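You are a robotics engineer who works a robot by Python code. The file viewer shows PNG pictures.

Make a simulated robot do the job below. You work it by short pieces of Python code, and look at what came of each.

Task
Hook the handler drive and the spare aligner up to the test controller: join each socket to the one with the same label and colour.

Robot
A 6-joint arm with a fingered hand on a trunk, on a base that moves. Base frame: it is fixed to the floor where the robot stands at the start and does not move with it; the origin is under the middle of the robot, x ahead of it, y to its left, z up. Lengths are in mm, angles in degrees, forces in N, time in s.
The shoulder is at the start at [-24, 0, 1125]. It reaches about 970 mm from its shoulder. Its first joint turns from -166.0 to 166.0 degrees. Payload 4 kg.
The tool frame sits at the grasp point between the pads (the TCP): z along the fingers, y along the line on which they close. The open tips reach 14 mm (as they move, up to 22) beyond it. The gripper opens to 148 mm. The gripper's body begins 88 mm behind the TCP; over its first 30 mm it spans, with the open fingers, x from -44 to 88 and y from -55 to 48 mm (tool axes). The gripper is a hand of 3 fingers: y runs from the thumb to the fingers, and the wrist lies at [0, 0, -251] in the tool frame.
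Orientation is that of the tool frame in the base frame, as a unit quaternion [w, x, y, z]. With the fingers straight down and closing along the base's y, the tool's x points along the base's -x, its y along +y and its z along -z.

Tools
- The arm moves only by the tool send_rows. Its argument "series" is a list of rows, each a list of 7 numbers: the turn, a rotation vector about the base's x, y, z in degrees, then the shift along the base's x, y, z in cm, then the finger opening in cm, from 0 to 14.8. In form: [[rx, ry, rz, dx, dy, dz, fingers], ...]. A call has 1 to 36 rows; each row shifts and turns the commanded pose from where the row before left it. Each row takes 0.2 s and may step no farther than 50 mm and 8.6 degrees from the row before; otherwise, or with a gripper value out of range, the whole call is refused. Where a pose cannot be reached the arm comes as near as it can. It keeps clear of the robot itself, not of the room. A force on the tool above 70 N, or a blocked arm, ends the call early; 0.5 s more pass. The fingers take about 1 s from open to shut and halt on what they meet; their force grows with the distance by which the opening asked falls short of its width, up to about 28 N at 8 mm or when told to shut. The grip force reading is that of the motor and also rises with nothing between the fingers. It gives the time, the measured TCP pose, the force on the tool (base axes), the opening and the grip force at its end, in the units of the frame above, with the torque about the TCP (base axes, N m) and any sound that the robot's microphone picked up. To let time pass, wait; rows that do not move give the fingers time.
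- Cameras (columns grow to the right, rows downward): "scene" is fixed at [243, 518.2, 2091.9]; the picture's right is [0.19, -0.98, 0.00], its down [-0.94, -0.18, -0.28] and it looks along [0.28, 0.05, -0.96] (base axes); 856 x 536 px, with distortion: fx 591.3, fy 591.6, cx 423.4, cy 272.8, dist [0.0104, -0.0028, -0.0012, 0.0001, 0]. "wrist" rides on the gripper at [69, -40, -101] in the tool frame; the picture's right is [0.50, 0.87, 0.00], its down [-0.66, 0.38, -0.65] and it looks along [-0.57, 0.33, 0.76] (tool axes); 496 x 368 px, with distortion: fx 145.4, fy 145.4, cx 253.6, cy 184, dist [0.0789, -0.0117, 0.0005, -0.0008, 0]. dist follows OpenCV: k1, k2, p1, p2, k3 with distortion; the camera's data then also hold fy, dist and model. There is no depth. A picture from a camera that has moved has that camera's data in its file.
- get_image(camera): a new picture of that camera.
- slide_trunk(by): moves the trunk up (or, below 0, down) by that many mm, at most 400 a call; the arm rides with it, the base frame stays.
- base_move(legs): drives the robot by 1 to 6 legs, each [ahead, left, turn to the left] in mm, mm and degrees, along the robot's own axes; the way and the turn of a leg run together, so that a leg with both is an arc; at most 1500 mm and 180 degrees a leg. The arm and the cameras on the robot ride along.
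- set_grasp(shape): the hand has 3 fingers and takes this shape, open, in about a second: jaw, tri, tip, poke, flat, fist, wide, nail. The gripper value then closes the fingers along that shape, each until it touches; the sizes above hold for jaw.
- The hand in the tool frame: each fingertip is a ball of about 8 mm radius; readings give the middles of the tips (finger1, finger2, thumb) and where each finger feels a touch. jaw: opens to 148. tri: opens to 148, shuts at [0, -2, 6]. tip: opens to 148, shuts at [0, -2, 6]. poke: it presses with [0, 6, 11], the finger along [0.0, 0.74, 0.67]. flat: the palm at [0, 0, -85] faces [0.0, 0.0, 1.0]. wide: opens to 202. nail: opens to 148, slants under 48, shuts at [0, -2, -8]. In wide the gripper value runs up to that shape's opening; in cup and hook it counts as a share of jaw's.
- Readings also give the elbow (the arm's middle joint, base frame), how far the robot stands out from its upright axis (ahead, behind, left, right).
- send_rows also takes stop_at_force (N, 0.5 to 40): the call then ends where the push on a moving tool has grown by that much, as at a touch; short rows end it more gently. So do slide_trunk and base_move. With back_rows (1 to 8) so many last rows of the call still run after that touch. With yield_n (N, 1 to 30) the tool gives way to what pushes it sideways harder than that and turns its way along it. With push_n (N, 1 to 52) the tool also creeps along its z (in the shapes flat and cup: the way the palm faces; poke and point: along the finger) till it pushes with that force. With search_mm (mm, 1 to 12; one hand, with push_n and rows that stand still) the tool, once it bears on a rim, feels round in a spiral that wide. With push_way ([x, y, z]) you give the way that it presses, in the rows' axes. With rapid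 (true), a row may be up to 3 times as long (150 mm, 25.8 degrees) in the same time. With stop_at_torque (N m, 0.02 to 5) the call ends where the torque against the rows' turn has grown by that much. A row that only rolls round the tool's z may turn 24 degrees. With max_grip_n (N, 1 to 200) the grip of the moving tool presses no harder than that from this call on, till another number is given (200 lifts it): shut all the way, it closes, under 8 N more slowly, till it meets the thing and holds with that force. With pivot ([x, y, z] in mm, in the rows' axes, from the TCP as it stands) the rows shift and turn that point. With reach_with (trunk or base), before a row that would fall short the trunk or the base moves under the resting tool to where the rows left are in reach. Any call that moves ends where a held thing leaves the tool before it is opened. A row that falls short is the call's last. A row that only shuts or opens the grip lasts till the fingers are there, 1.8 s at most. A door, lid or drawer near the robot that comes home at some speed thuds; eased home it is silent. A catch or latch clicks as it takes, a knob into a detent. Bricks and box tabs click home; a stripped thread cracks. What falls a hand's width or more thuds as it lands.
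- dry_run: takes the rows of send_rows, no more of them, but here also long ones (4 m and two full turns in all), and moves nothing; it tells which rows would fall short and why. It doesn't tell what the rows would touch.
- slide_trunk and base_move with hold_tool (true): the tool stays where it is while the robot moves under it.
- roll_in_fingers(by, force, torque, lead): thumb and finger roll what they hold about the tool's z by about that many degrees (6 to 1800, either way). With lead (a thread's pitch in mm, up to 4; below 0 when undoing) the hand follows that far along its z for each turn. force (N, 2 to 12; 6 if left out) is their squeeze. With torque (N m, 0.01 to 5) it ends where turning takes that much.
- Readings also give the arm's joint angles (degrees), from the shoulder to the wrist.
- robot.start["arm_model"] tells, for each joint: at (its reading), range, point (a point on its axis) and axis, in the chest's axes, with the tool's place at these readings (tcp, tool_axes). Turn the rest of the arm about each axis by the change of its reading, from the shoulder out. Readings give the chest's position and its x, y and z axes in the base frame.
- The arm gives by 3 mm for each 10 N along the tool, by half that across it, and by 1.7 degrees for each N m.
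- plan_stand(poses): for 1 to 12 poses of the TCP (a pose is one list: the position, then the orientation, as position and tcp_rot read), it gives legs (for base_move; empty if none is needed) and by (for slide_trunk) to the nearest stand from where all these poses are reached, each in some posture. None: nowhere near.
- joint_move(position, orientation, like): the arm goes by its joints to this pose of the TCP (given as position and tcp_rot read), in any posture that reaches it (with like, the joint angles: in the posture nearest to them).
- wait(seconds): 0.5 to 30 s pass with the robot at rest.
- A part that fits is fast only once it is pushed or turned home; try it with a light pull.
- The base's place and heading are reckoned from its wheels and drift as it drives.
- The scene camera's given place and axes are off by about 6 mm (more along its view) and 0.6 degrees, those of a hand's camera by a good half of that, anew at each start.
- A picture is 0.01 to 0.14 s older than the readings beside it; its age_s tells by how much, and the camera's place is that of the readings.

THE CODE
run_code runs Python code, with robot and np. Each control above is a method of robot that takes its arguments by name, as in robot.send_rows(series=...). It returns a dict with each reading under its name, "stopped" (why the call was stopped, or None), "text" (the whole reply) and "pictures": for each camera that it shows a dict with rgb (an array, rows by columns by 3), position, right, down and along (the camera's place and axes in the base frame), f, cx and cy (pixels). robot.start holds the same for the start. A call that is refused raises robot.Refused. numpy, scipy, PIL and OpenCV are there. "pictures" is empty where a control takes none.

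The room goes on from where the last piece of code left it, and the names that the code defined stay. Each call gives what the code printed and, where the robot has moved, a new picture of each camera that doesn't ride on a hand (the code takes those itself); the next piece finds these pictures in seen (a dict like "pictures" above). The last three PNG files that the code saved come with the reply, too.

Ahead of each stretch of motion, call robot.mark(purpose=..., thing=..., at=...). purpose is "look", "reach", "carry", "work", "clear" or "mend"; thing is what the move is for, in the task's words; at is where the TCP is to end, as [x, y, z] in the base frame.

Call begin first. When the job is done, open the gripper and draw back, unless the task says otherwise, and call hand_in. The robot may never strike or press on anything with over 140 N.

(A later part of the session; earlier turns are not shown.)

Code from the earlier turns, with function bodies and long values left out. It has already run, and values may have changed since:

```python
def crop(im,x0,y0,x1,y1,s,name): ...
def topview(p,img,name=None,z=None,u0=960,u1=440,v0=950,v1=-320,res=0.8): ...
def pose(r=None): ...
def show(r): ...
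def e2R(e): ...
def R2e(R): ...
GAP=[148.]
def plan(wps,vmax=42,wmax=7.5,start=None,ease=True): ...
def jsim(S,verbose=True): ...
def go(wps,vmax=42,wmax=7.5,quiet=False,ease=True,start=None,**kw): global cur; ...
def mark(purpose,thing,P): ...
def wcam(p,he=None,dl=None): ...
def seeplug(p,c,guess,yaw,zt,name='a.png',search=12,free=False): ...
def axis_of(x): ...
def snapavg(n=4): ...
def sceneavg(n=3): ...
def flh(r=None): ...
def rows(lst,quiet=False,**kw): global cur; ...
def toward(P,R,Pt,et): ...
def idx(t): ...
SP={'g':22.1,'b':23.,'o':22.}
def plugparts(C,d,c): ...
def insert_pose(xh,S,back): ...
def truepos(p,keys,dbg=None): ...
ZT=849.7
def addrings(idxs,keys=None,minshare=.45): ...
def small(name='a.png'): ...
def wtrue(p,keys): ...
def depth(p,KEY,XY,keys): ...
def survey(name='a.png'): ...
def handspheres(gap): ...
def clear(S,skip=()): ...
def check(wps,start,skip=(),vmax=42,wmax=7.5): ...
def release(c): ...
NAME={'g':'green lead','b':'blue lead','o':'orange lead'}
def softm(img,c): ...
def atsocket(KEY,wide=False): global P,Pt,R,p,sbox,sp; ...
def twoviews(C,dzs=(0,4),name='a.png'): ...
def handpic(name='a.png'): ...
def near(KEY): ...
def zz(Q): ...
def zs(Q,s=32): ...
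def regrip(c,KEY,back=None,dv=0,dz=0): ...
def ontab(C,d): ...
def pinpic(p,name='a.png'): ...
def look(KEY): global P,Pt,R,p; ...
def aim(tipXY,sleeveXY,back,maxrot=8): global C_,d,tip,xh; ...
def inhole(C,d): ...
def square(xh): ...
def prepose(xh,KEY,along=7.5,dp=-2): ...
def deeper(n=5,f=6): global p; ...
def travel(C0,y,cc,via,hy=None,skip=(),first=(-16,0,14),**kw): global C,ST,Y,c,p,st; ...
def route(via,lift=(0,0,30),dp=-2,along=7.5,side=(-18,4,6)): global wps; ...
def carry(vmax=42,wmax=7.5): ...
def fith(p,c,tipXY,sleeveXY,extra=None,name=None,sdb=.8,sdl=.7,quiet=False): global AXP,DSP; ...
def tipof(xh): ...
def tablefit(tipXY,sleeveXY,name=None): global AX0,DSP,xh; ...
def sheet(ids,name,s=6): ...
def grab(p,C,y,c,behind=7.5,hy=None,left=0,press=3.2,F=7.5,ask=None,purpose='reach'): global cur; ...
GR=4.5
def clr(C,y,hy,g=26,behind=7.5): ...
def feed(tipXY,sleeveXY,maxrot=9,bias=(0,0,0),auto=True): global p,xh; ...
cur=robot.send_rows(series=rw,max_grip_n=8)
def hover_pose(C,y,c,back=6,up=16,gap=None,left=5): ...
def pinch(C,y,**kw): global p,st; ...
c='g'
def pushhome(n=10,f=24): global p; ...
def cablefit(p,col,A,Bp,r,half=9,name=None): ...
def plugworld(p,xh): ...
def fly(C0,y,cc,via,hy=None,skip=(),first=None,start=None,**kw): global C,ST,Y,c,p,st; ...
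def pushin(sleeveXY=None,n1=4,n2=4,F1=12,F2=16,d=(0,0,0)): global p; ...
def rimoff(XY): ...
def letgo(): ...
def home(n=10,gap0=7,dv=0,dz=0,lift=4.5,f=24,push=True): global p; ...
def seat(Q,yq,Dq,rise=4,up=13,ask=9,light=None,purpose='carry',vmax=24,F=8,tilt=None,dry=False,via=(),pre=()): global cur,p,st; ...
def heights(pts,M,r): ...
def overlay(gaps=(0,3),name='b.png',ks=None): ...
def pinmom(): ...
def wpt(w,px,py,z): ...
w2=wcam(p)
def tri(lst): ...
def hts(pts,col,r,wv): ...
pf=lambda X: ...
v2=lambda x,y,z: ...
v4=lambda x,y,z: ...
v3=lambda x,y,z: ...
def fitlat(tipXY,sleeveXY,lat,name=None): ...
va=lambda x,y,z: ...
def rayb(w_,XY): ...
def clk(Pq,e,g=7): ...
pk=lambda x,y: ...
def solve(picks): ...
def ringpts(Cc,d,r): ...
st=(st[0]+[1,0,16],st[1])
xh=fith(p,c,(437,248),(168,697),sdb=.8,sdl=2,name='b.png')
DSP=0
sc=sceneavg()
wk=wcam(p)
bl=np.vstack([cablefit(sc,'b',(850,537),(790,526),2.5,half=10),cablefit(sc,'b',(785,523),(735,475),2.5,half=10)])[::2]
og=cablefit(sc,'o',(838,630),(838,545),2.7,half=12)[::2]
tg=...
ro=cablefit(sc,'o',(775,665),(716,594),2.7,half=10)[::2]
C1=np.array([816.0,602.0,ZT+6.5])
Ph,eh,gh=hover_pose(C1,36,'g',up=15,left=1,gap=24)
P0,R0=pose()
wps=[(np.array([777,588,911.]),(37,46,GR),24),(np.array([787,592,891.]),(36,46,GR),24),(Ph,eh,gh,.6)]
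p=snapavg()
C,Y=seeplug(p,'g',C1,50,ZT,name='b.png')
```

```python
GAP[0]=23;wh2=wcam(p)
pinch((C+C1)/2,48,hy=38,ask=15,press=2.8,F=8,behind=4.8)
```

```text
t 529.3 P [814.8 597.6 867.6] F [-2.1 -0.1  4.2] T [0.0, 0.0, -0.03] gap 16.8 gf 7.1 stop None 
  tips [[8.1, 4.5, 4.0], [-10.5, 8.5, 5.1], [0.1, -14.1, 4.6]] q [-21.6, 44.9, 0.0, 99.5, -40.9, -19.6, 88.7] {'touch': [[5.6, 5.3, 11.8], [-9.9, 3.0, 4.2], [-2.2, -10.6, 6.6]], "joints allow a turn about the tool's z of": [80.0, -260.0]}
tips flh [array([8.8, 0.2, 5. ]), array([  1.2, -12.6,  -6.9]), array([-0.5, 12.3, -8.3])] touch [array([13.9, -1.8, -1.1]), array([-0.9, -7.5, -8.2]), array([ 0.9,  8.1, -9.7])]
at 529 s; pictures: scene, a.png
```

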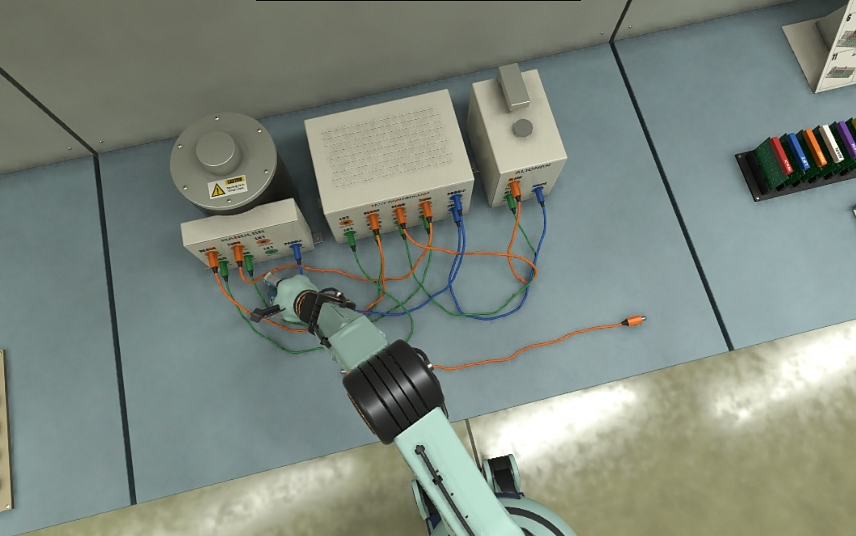

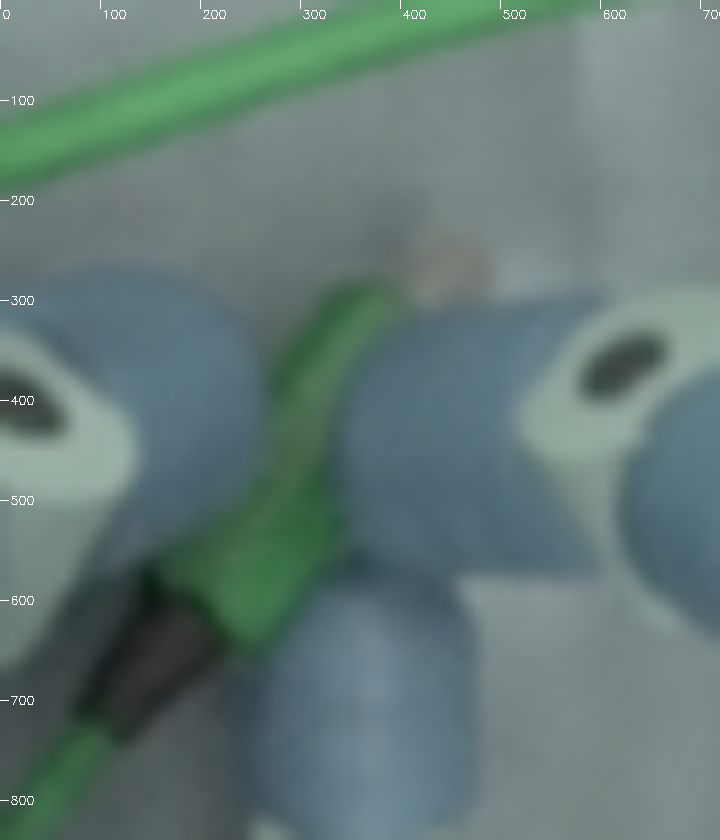

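```python
tablefit((465,258),(95,728))
for w_ in (sc,wk,wh2): print(cablefit(w_,'g',(762,608),(733,578),6,half=9).round(1).tolist())
GRk=GR;GR=6
seat((745,593.5),54,4,up=28,tilt=44,vmax=16,dry=True);GR=GRk
```

```text
centre [  5.6  -0.2 -10.4] yaw,pitch [3.7 7.1] dSP 2.1 nose [30.   1.3 -7.4] axis at pinch [ -0.6 -11.1] from rear 9.7 res [-0.5  0.4  0.3 -0.4 -0.  -0.3  0.4  0.5  1.8  0.5  0.4]
[[761.5, 608.5, 4.4], [757.7, 605.2, 4.6], [753.8, 602.0, 4.5], [749.9, 598.8, 4.4], [746.2, 595.4, 4.5], [742.6, 592.0, 4.2], [739.4, 588.1, 4.1], [736.7, 583.7, 4.3], [733.9, 579.5, 5.0]]
[[761.2, 608.7, 4.0], [757.3, 605.6, 4.1], [753.4, 602.4, 4.2], [749.6, 599.2, 4.0], [745.8, 595.8, 4.0], [742.3, 592.3, 3.9], [739.1, 588.4, 4.2], [736.2, 584.2, 4.1], [733.7, 579.8, 3.8]]
[]
[745.2 592.5 866.1] [50.3 44.   6. ] 13 (np.float64(6.0), np.float64(0.0), np.float64(19.0), array([-20.,  40., 109., -60., -26.,  97.])) {'panel': 47, 'table': 2, 'plugs': 13}
[[814. 599. 865.  38.  46.   4.   9.]
 [813. 599. 875.  38.  46.   5.   9.]
 [811. 598. 883.  39.  46.   5.   9.]
 [807. 598. 887.  39.  46.   5.   9.]
 [793. 597. 888.  42.  45.   5.   9.]
 [771. 595. 890.  46.  45.   5.   9.]
 [754. 593. 890.  49.  44.   6.   9.]
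 [749. 593. 890.  50.  44.   6.   9.]
 [747. 593. 886.  50.  44.   6.   9.]
 [746. 592. 880.  50.  44.   6.   9.]
 [745. 592. 872.  50.  44.   6.   9.]]
at 529 s; pictures: none, as the robot has not moved
```

```python
GR=6
seat((744.5,594.3),53,4,up=28,tilt=44,vmax=17);GR=GRk
```

```text
[744.6 593.2 866.1] [49.3 44.   6. ] 13 (np.float64(6.0), np.float64(0.0), np.float64(19.0), array([-20.,  40., 109., -58., -26.,  95.])) {'panel': 47, 'table': 2, 'plugs': 13}
t 530.5 P [810.9 596.2 887.1] F [-0.9 -0.3  0.6] T [-0.0, -0.01, -0.01] gap 8.9 gf 8.1 stop stopped in row 4: the held thing left the tool; the commanded pose is now the measured one 
  tips [[6.5, 2.7, 4.2], [-7.9, 4.4, 3.6], [0.1, -9.4, 4.4]] q [-21.4, 42.2, 0.0, 100.7, -46.2, -18.9, 93.7] {"joints allow a turn about the tool's z of": [80.0, -260.0], 'stopped in row 4': 'the held thing left the tool; the commanded pose is now the measured one'}
tips flh [array([7.6, 0.9, 3. ]), array([ 0.1, -7.8, -5.9]), array([ 0.7,  8.2, -6.3])] touch []
at 531 s; pictures: scene, a.png
```

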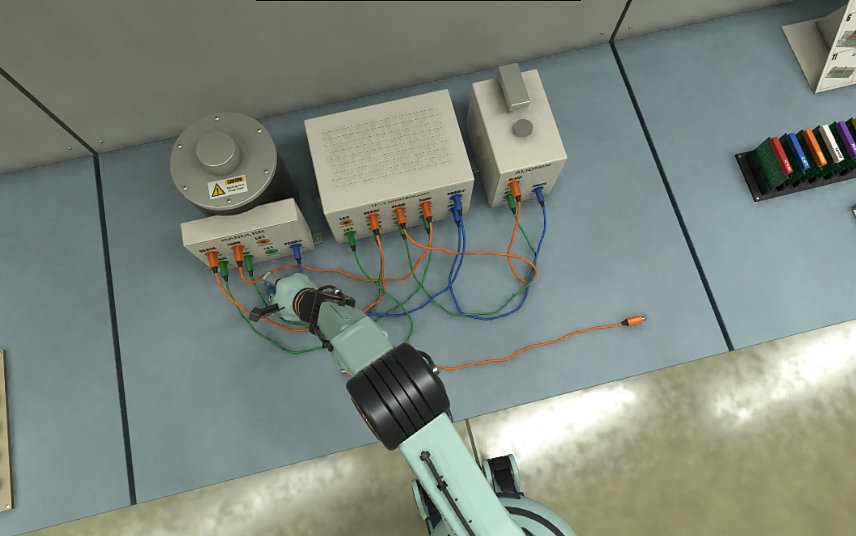

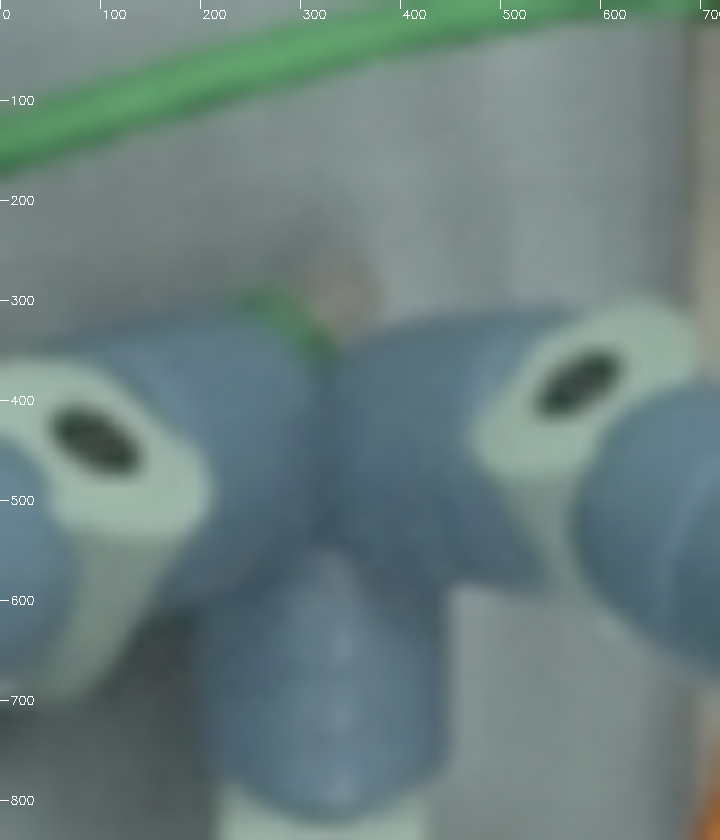

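```python
mark('mend',NAME['g'],pose()[0]+[-3,-1,-3])
rows([([-3,-.5,-2],24)]);p=snapavg();C,Y=seeplug(p,'g',C,45,ZT,name='b.png');crop(p['rgb'],150,60,380,290,4.3,'w.png')
```

```text
t 531.3 P [808.5 596.3 884.6] F [-0.4 -0.4  0.3] T [-0.02, 0.02, -0.01] gap 24.5 gf 0.0 stop None 
  tips [[18.2, 9.8, 6.4], [-17.2, 9.5, 5.5], [-0.9, -20.0, 5.4]] q [-21.4, 42.2, 0.0, 101.2, -45.2, -19.2, 92.6] {"joints allow a turn about the tool's z of": [80.0, -260.0]}
tips flh [array([17.5,  0.6, 12.6]), array([ -1.7, -16.8, -11.4]), array([ -2.2,  16.9, -11.9])] touch []
plug [814.9 601.  856.2] 36.9 [] 0.053
at 531 s; pictures: scene, b.png, w.png
```

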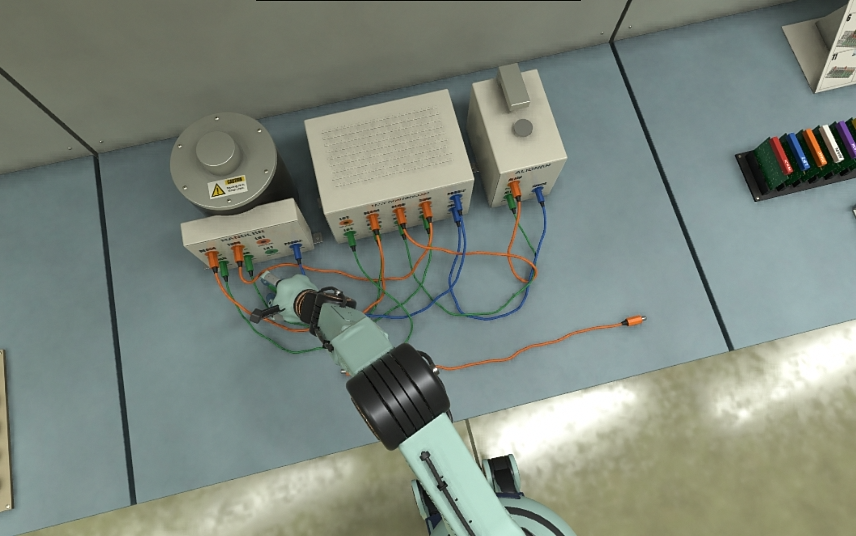

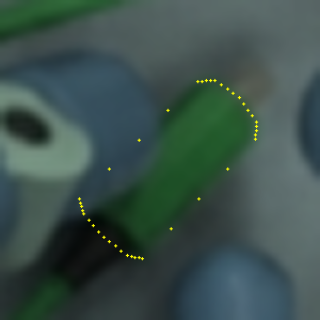

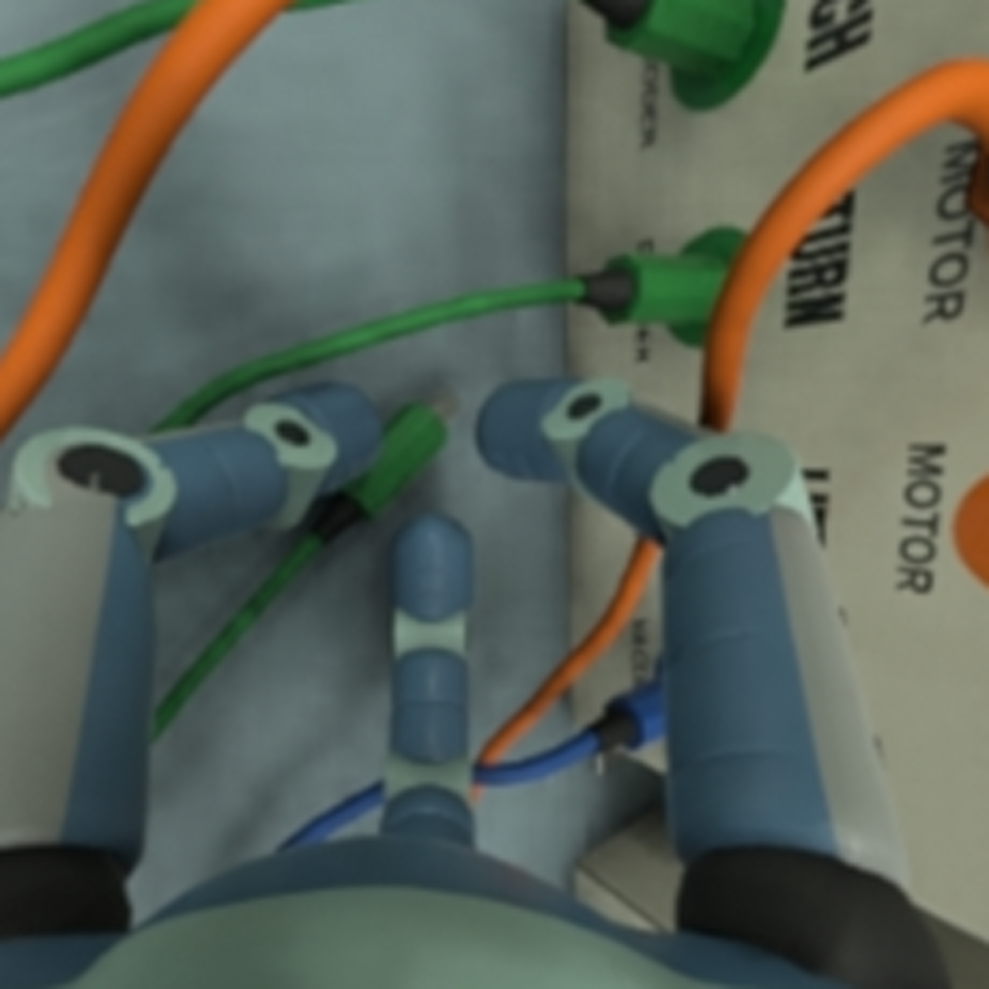

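```python
GAP[0]=23;GT=51
pinch(C,38,hy=37,ask=15,press=3.7,F=8,behind=5.8,purpose='mend')
```

```text
t 532.9 P [810.  597.1 866.2] F [-1.1  0.7  5.4] T [0.06, 0.04, 0.0] gap 17.4 gf 8.2 stop None 
  tips [[6.9, 4.1, 0.7], [-9.7, 9.2, 3.7], [-0.3, -14.3, 3.5]] q [-21.6, 45.6, 0.0, 103.3, -27.7, -28.2, 76.2] {'touch': [[4.0, 3.7, 10.2], [-8.3, 4.0, 3.4], [-3.1, -11.0, 9.0]], "joints allow a turn about the tool's z of": [90.0, -250.0]}
tips flh [array([ 5.4, -0.1,  6. ]), array([  0.7, -12.8,  -5.3]), array([-1.7, 12.2, -8. ])] touch [array([11.3, -1.2, -1.9]), array([-0.4, -7.6, -6.2]), array([  2.3,   8. , -12. ])]
at 533 s; pictures: scene, a.png
```

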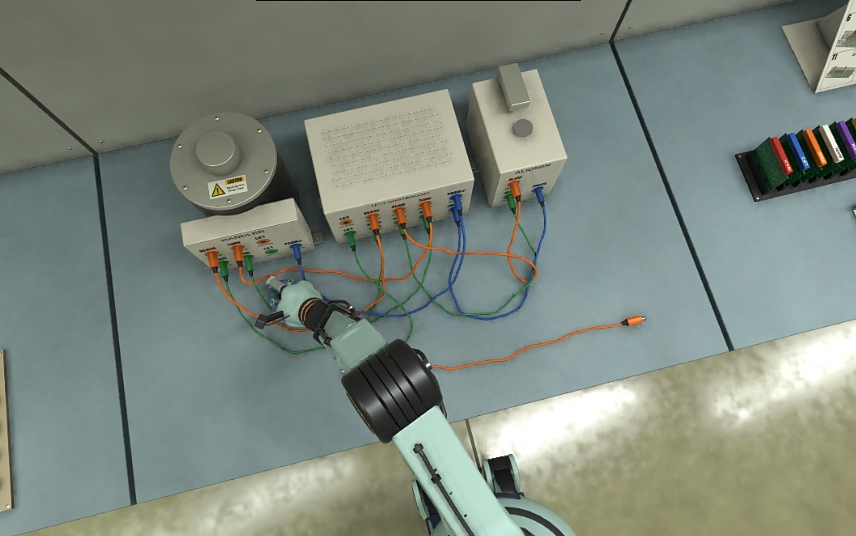

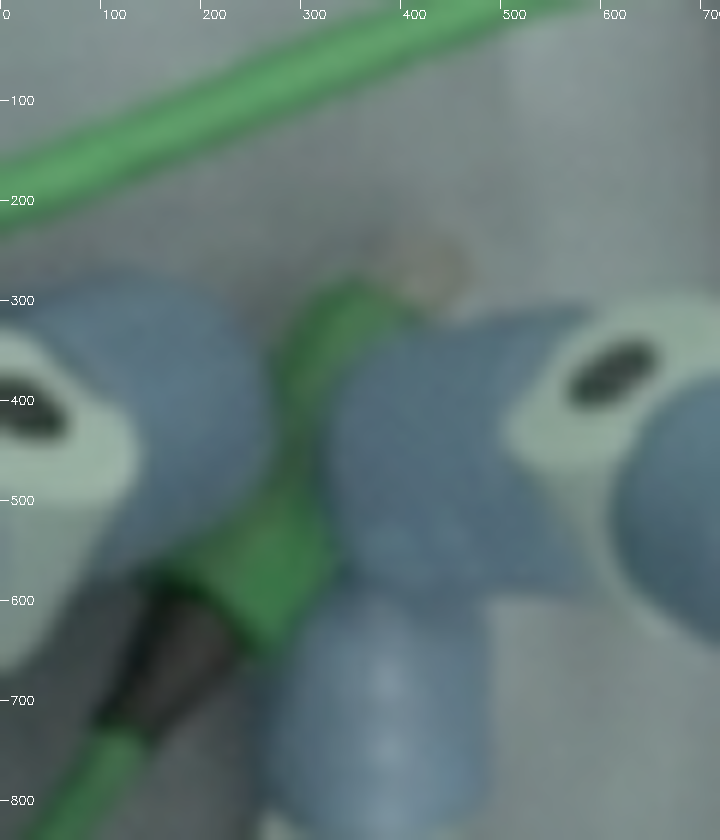

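```python
tablefit((447,254),(120,733))
GR=6
seat((744.5,594.3),53,4,up=25,tilt=45,vmax=17,pre=[(2.5,9),(4,9)],purpose='mend');GR=GRk
```

```text
centre [  6.   -0.2 -10.1] yaw,pitch [4.5 1.8] dSP 1.9 nose [30.3  1.8 -9.4] axis at pinch [ -0.6 -10.3] from rear 9.3 res [-0.4  0.4  0.3 -0.4 -0.1  0.1  0.5  0.1  1.6  0.3  0.4]
[744.4 593.1 866.1] [48.4 45.   6. ] 13 (np.float64(9.0), np.float64(0.0), np.float64(26.0), array([-20.,  40., 110., -54., -27.,  92.])) {'panel': 53, 'table': 4, 'plugs': 18}
t 536.2 P [744.8 593.4 867. ] F [2.7 0.9 7. ] T [0.02, 0.0, -0.01] gap 16.7 gf 0.0 stop None 
  tips [[12.9, 6.5, 5.3], [-11.9, 9.0, 4.6], [0.4, -14.8, 5.0]] q [-20.3, 40.7, 0.0, 110.1, -52.5, -27.3, 90.7] {'touch': [None, [-13.9, 5.9, 7.5], [-3.0, -8.7, 5.1]], "joints allow a turn about the tool's z of": [80.0, -260.0]}
tips flh [array([12.9,  0.8,  8.3]), array([  0.2, -13.7,  -7.4]), array([-0.3, 13. , -8.6])] touch [None, array([  0.5, -12.1, -11.8]), array([-0.1,  6. , -8.6])]
at 536 s; pictures: scene, a.png
```

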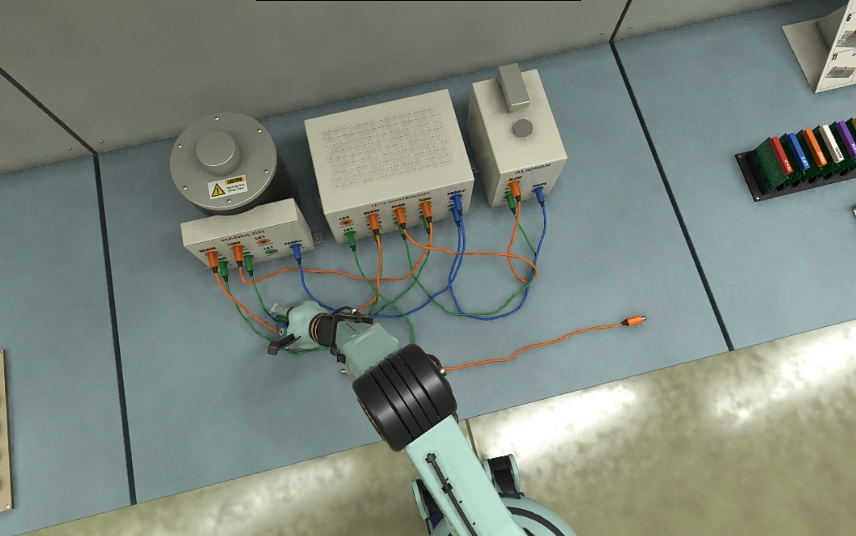

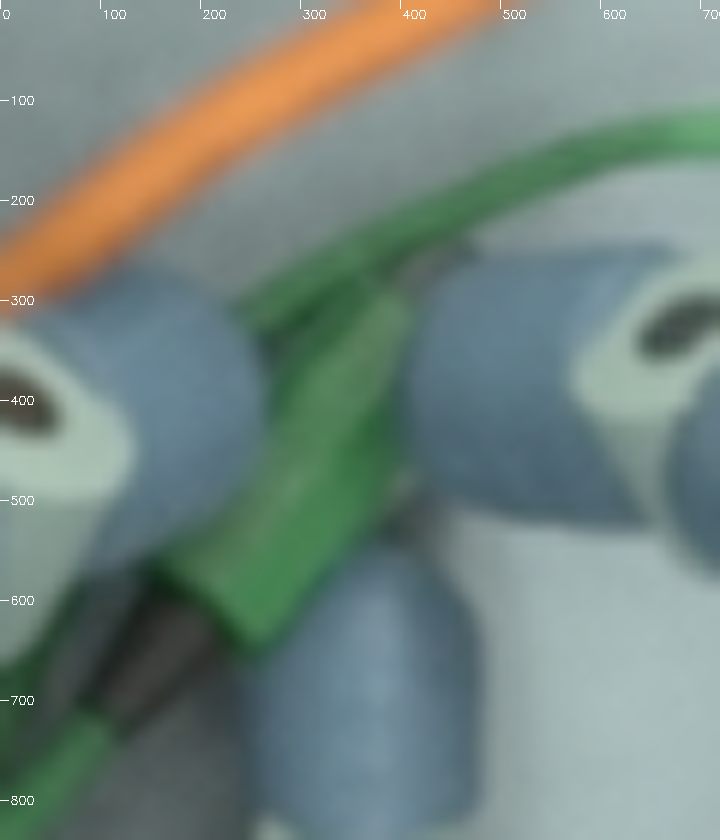

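```python
tablefit((470,262),(103,720));w5=wcam(p)
print('cable now',[va(x,y,2)[:2].round(1).tolist() for x,y in [(20,700),(70,610),(250,318),(400,235),(560,165)]],plugworld(p,xh))
GR=5
seat((741.8,596.3),75,4,up=15,tilt=45,vmax=14,pre=[(0,9),(0,9),(2.5,9),(4,9)],purpose='mend',dry=True);GR=GRk
```

```text
centre [ 6.3 -0.3 -9.8] yaw,pitch [3.4 7.6] dSP 1.2 nose [29.8  1.1 -6.7] axis at pinch [ -0.6 -10.6] from rear 9.0 res [-0.3  0.2  0.2 -0.2 -0.1 -0.1  0.3  0.5  1.   0.2  0.2]
cable now [[725.8, 577.4], [729.4, 584.5], [743.5, 608.9], [757.5, 617.7], [774.2, 626.4]] (array([746.8, 597. , 855.5]), array([0.6, 0.8, 0. ]))
[742.  595.2 866.1] [71.7 45.   5. ] 13 (np.float64(14.0), np.float64(0.0), np.float64(27.0), array([-15.,  44., 100., -95., -37., 111.])) {'panel': 105, 'table': 4, 'plugs': 51}
[[744. 593. 873.  48.  45.   6.   9.]
 [744. 593. 877.  51.  45.   6.   9.]
 [743. 594. 879.  58.  45.   6.   9.]
 [743. 595. 879.  66.  45.   5.   9.]
 [742. 595. 880.  70.  45.   5.   9.]
 [742. 595. 877.  71.  45.   5.   9.]
 [742. 595. 872.  72.  45.   5.   9.]]
at 536 s; pictures: none, as the robot has not moved
```

```python
GR=5
seat((741.5,596.3),76,4,up=24,tilt=45,vmax=14,pre=[(0,9),(0,9),(2.5,9),(4,9)],purpose='mend');GR=GRk
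```

```text
[741.7 595.2 866.1] [72.7 45.   5. ] 17 (np.float64(15.0), np.float64(0.0), np.float64(27.0), array([-15.,  44.,  99., -97., -37., 111.])) {'panel': 104, 'table': 4, 'plugs': 49}
t 540.3 P [741.4 595.2 868.6] F [-1.3 -1.8  5.8] T [-0.02, 0.04, 0.02] gap 15.6 gf 0.1 stop None 
  tips [[12.9, 6.5, 5.3], [-12.1, 10.4, 6.0], [0.5, -13.6, 5.9]] q [-15.1, 44.4, 0.0, 99.3, -95.2, -37.4, 109.4] {'touch': [None, [-13.3, 6.1, 7.3], [-3.3, -8.9, 5.0]], "joints allow a turn about the tool's z of": [60.0, -280.0]}
tips flh [array([12.9,  0.8,  8.3]), array([  1.6, -15.1,  -7.8]), array([ 0.9, 12. , -8.6])] touch [None, array([  0.7, -11.9, -11.2]), array([-0.4,  6.1, -8.8])]
at 540 s; pictures: scene, a.png
```

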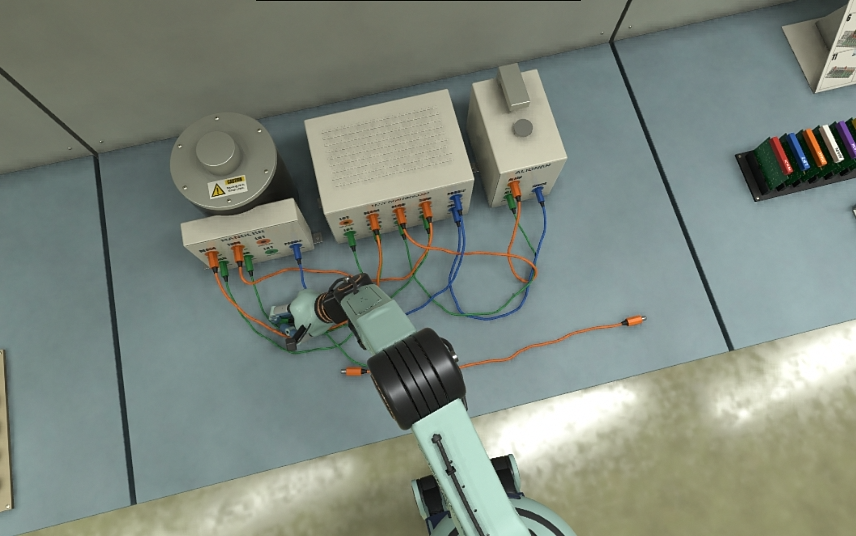

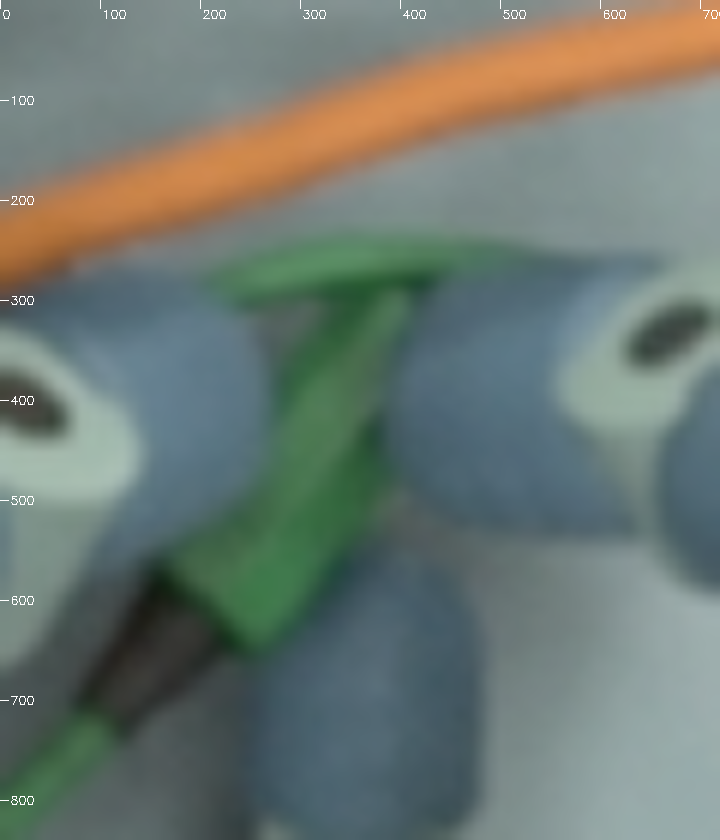

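```python
p=snapavg();crop(p['rgb'],100,30,380,300,3.6,'w.png');sc=sceneavg()
topview(sc,sc['rgb'],'s.png',z=ZT+3,u0=900,u1=520,v0=740,v1=260,res=.4);
```

```text
at 540 s; pictures: w.png, s.png
```

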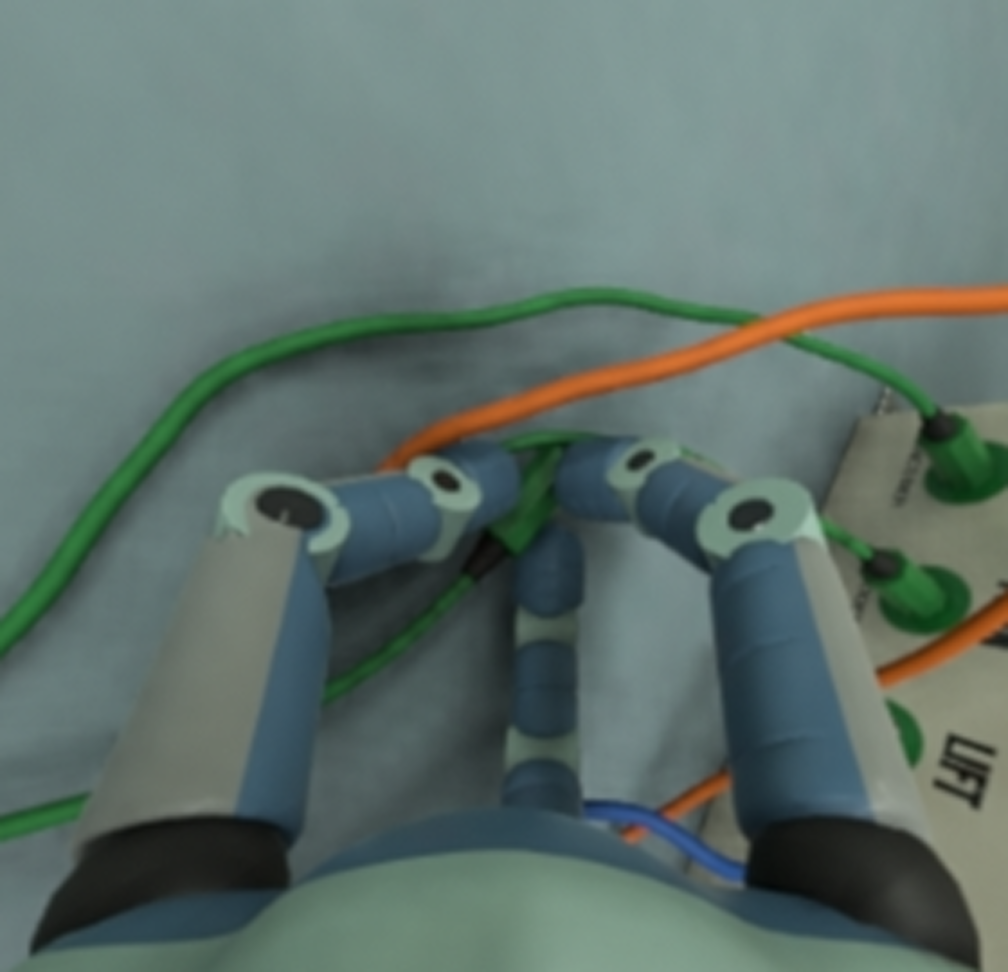

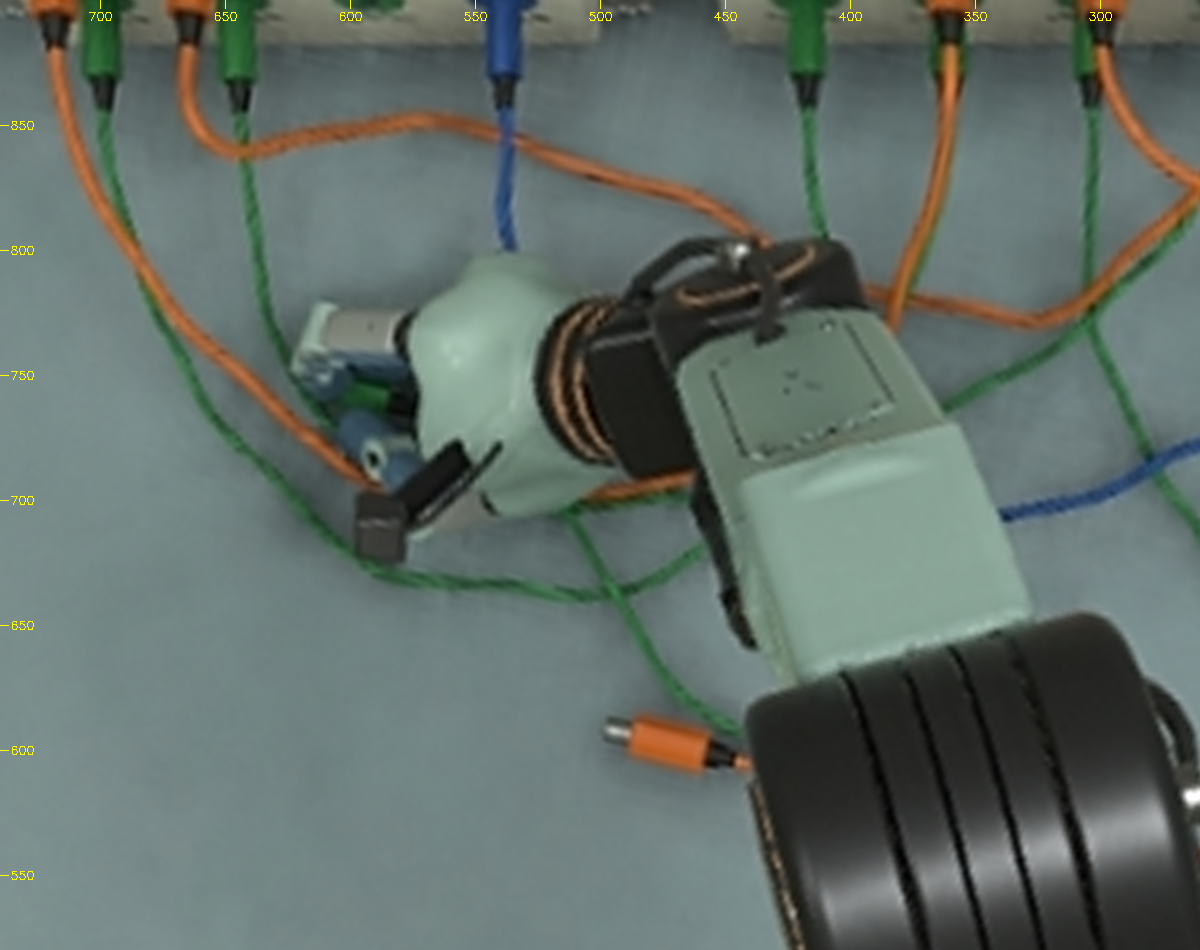

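```python
w8=wcam(p)
for w_ in (sc,w8): print(cablefit(w_,'g',(665,535),(674,592),2,half=9).round(1).tolist())
AX0=np.array([-1.2,-10.8]);xh=np.array([6.3,-.6,-10.2,2.5,1.]);print(plugworld(p,xh))
def hop(Q,yq,path,tilt=49,ask=9,vmax=16,Dq=4,dry=False,purpose='mend'):
    """like seat, along given points (u,v,z,yaw)"""
    global st,p,cur
    Cw,dw=plugworld(p,xh);dy=(yq-np.degrees(np.arctan2(dw[1],dw[0]))+180)%360-180
    e0=R2e(st[1]);e1=np.array([e0[0]+dy,tilt,GR]);C_,d_=axis_of(xh);C_=C_-d_*(xh[0]-2.5);T=np.r_[Q,0]-e2R(e1)@C_;T[2]=ZT+17.9+Dq-4-1.5
    s0=(st[0]+[0,0,2.5],st[1]);g0=GAP[0];GAP[0]=ask
    w_=[(np.array(v[:3],float),(v[3],v[4],GR),ask) for v in path]+[(T+[0,0,6],e1,ask,.35)]
    rw,S_=plan(w_,vmax,8.2,start=s0,ease=False)
    rw=[[0,0,0,0,0,0,ask/10]]*2+[[0,0,0,0,0,.25,ask/10]]+rw+[[0,0,0,0,0,-.3,ask/10]]*2+[[0,0,0,0,0,0,1.55]]
    print(T,e1,len(rw),jsim(S_,False),clear(S_))
    if dry: GAP[0]=g0;print(S_.round(0));return
    mark(purpose,NAME[c],T);cur=robot.send_rows(series=rw,max_grip_n=8);GAP[0]=15.5;st=(T,e2R(e1));show(cur);flh();p=handpic()
PATH=[(740,584,873,72.5,46),(734,569,886,72,47),(716,561,898,72,48),(686,559,896,71,49),(670,559,884,70,49)]
hop((667.5,561),73,PATH,dry=True)
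```

```text
[[666.4, 534.8, 3.9], [666.4, 539.8, 3.4], [666.8, 544.8, 3.6], [666.6, 549.9, 3.5], [666.7, 555.0, 4.1], [667.2, 560.0, 4.6], [667.4, 565.0, 4.9], [668.2, 569.9, 4.9], [668.5, 574.9, 5.4], [669.0, 579.9, 4.8], [670.5, 584.7, 5.1], [673.0, 589.4, 6.1]]
[[666.7, 534.7, 3.8], [667.4, 539.7, 4.0], [667.5, 544.7, 3.9], [667.5, 549.8, 3.9], [667.6, 554.8, 3.9], [667.9, 559.8, 3.8], [668.5, 564.8, 3.8], [669.0, 569.8, 3.8], [669.5, 574.8, 3.9], [670.0, 579.8, 3.9], [670.9, 584.7, 4.0], [672.6, 589.5, 4.1]]
(array([742.4, 599.2, 857.4]), array([ 0.2,  1. , -0.1]))
[666.9 559.3 866.1] [70.2 49.   4.5] 15 (np.float64(5.0), np.float64(0.0), np.float64(39.0), array([-13.,  39., 119., -75., -42.,  85.])) {'panel': 105, 'table': 4, 'plugs': 53}
[[742. 595. 869.  73.  45.   5.   9.]
 [739. 581. 875.  72.  46.   4.   9.]
 [735. 570. 885.  72.  47.   4.   9.]
 [724. 563. 895.  72.  48.   4.   9.]
 [710. 560. 898.  72.  48.   4.   9.]
 [693. 559. 897.  71.  49.   4.   9.]
 [678. 559. 892.  71.  49.   4.   9.]
 [669. 559. 882.  70.  49.   4.   9.]
 [668. 559. 876.  70.  49.   4.   9.]
 [667. 559. 872.  70.  49.   4.   9.]]
at 540 s; pictures: none, as the robot has not moved
```

```python
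hop((667.6,561),73,PATH,vmax=14)
```

```text
[667.  559.3 866.1] [70.2 49.   4.5] 17 (np.float64(4.0), np.float64(0.0), np.float64(38.0), array([-13.,  39., 119., -75., -42.,  85.])) {'panel': 105, 'table': 3, 'plugs': 53}
t 544.4 P [666.2 558.6 868. ] F [ 2.  -0.6  5.2] T [-0.02, -0.08, 0.01] gap 16.5 gf 0.0 stop None 
  tips [[6.5, 2.4, 0.8], [-7.5, 12.6, 3.2], [-0.1, -11.8, 3.9]] q [-12.4, 39.1, 0.0, 118.7, -74.3, -42.1, 83.7] {'touch': [[2.4, 6.3, 9.9], [-7.6, 6.8, 6.2], None], "joints allow a turn about the tool's z of": [90.0, -250.0]}
tips flh [array([4.7, 1.2, 5. ]), array([  2.4, -14.7,  -2.1]), array([-0.5, 10.2, -7.1])] touch [array([11.1, -4.3, -1.8]), array([ 3. , -9.7, -6.3]), None]
at 545 s; pictures: scene, a.png
```

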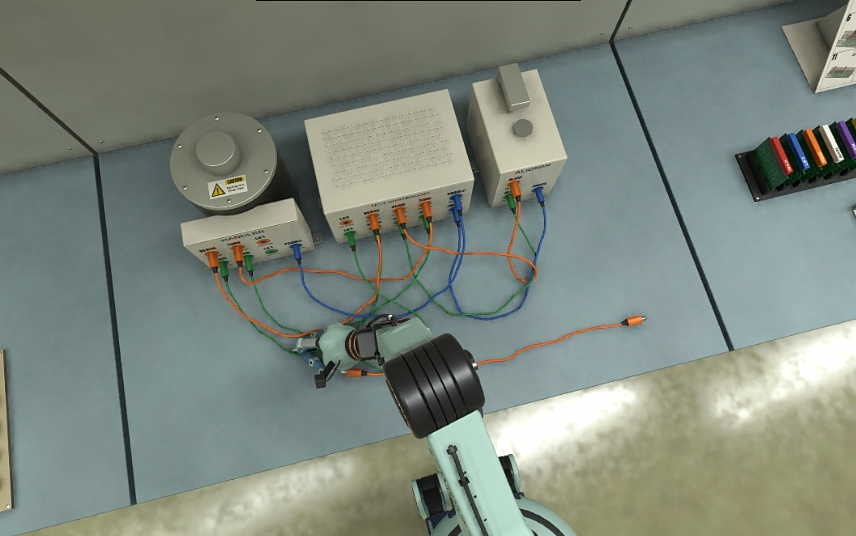

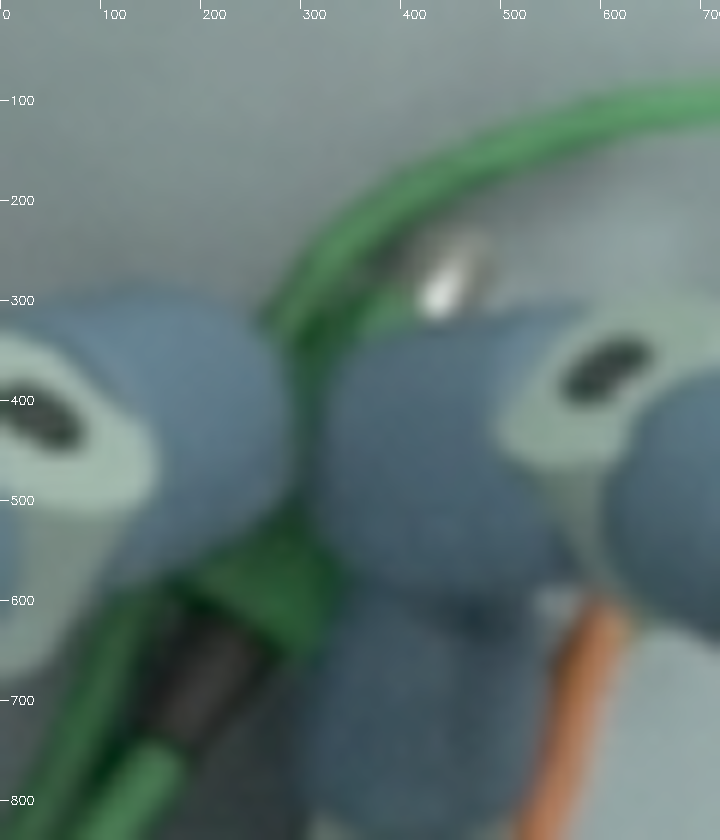

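```python
rows([([0,0,.5],19.5),([0,0,0],19.5)]);st=(st[0]+[0,0,.5],st[1]);p=handpic()
```

```text
t 546.4 P [667.2 558.4 868. ] F [0.4 1.  3.7] T [-0.06, -0.08, 0.04] gap 19.5 gf 0.1 stop None 
  tips [[6.0, 3.0, 1.2], [-12.8, 9.9, 5.1], [0.1, -14.8, 3.7]] q [-12.4, 39.0, 0.0, 118.8, -74.1, -42.1, 83.4] {'touch': [None, [-14.0, 6.5, 7.0], [-3.4, -8.3, 5.2]], "joints allow a turn about the tool's z of": [90.0, -250.0]}
tips flh [array([5. , 0.4, 4.6]), array([  0.4, -15. ,  -8. ]), array([-1.4, 12.9, -8.1])] touch [None, array([  0.2, -12.6, -11.3]), array([-0.1,  5.5, -8.8])]
at 546 s; pictures: scene, a.png
```

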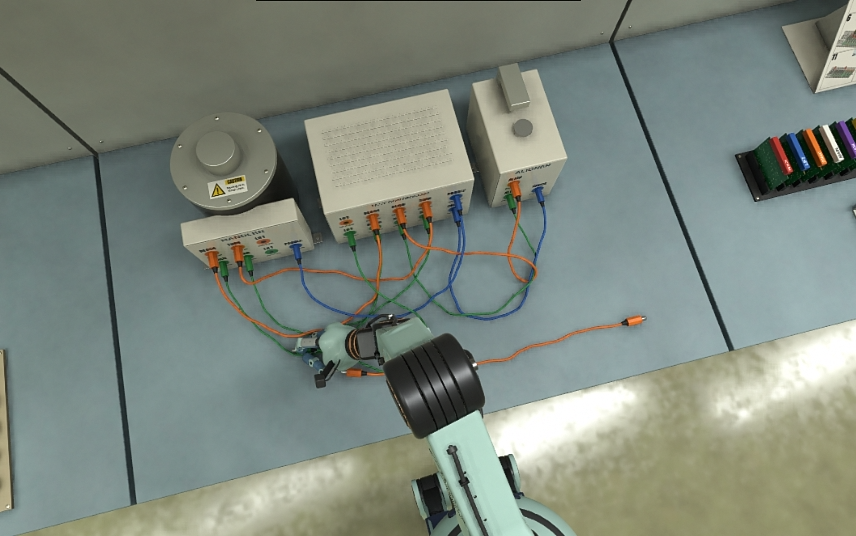

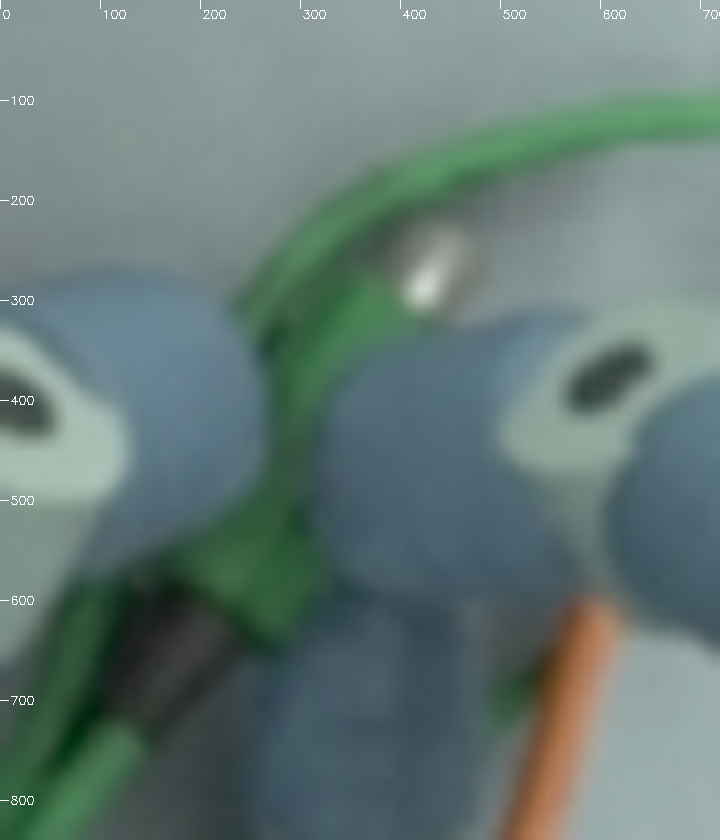

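```python
rows([([0,0,0],25),([0,0,-1.3],25),([0,0,0],15),([0,0,0],15)],max_grip_n=8);st=(st[0]+[0,0,-1.3],st[1]);p=handpic()
```

```text
t 547.9 P [666.5 559.  867.8] F [-3.4  0.3  6.3] T [0.02, 0.12, 0.0] gap 16.7 gf 5.8 stop None 
  tips [[7.5, 5.7, 2.7], [-11.9, 8.5, 5.6], [-0.9, -13.5, 5.1]] q [-12.4, 39.2, 0.0, 118.7, -74.4, -42.2, 83.8] {'mean force': [-2.64, -0.92, 8.71], 'touch': [[4.1, 5.8, 11.6], [-8.6, 3.7, 4.2], [-4.6, -12.3, 10.5]], "joints allow a turn about the tool's z of": [90.0, -250.0]}
tips flh [array([ 7.8, -1.2,  5.8]), array([  0.8, -13.3,  -8.2]), array([-0.5, 11.2, -9.1])] touch [array([13.1, -3. , -1.8]), array([-0. , -7.5, -7. ]), array([  2.3,   8.4, -14.4])]
at 548 s; pictures: scene, a.png
```

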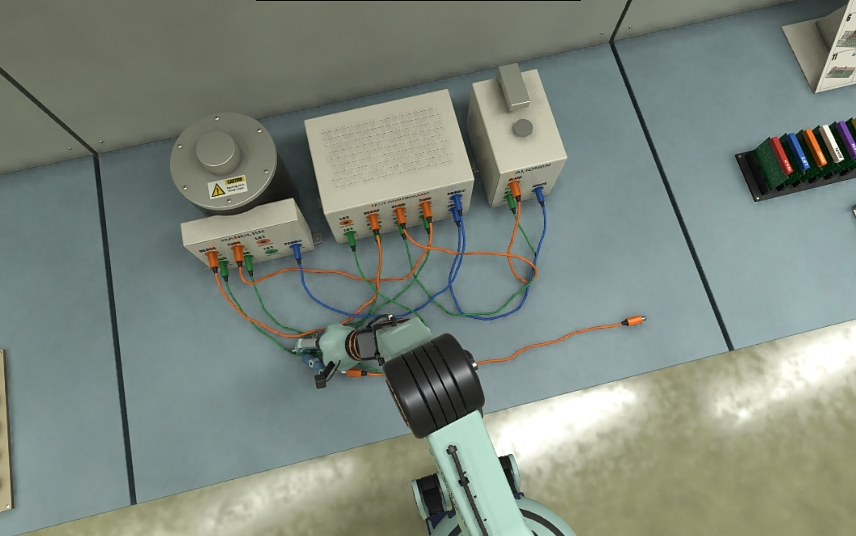

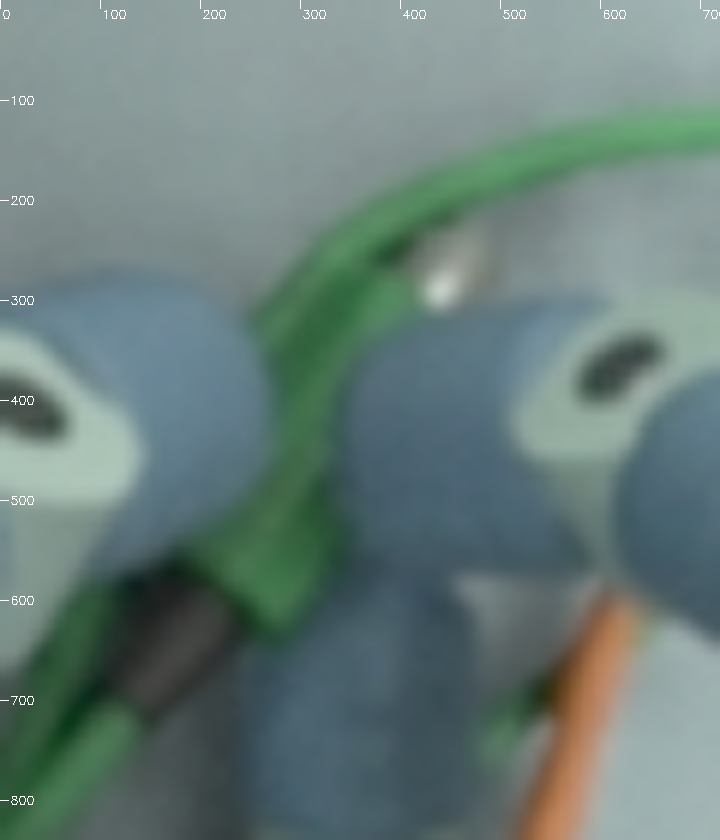

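```python
import inspect
p=handpic()
print(tablefit((465,243),(128,712),name='b.png'))
print(AXP, DSP, SP)
fitlat((465,243),(128,712),0)
print(plugworld(p,xh))
sc=survey('s.png')
```

```text
centre [  8.   -0.5 -10.5] yaw,pitch [4.3 3.8] dSP 1.8 nose [32.2  1.3 -8.9] axis at pinch [ -1.1 -11. ] from rear 7.3 res [-0.4  0.3  0.3 -0.4 -0.3 -0.3  0.4  0.3  1.5  0.5  0.4]
[  8.   -0.5 -11.2   4.3   3.8]
[ -1.1 -11. ] 0 {'g': np.float64(24.299428195832004), 'b': np.float64(27.70093533839985), 'o': np.float64(22.750489732250553)}
-8 axis at pinch [ 0.5 -8.3] from rear 8.6 yaw,pitch [3.  1.7] dSP 0.2 centre height 9.3 world pitch -1.9
-10 axis at pinch [-0.3 -9.8] from rear 8.0 yaw,pitch [3.6 2.9] dSP 0.3 centre height 7.8 world pitch -0.7
-12 axis at pinch [ -1.  -11.4] from rear 7.4 yaw,pitch [4.1 4. ] dSP 0.4 centre height 6.4 world pitch 0.5
(array([668.5, 565.8, 855.6]), array([0.3, 1. , 0. ]))
at 548 s; pictures: a.png, b.png, s.png
```

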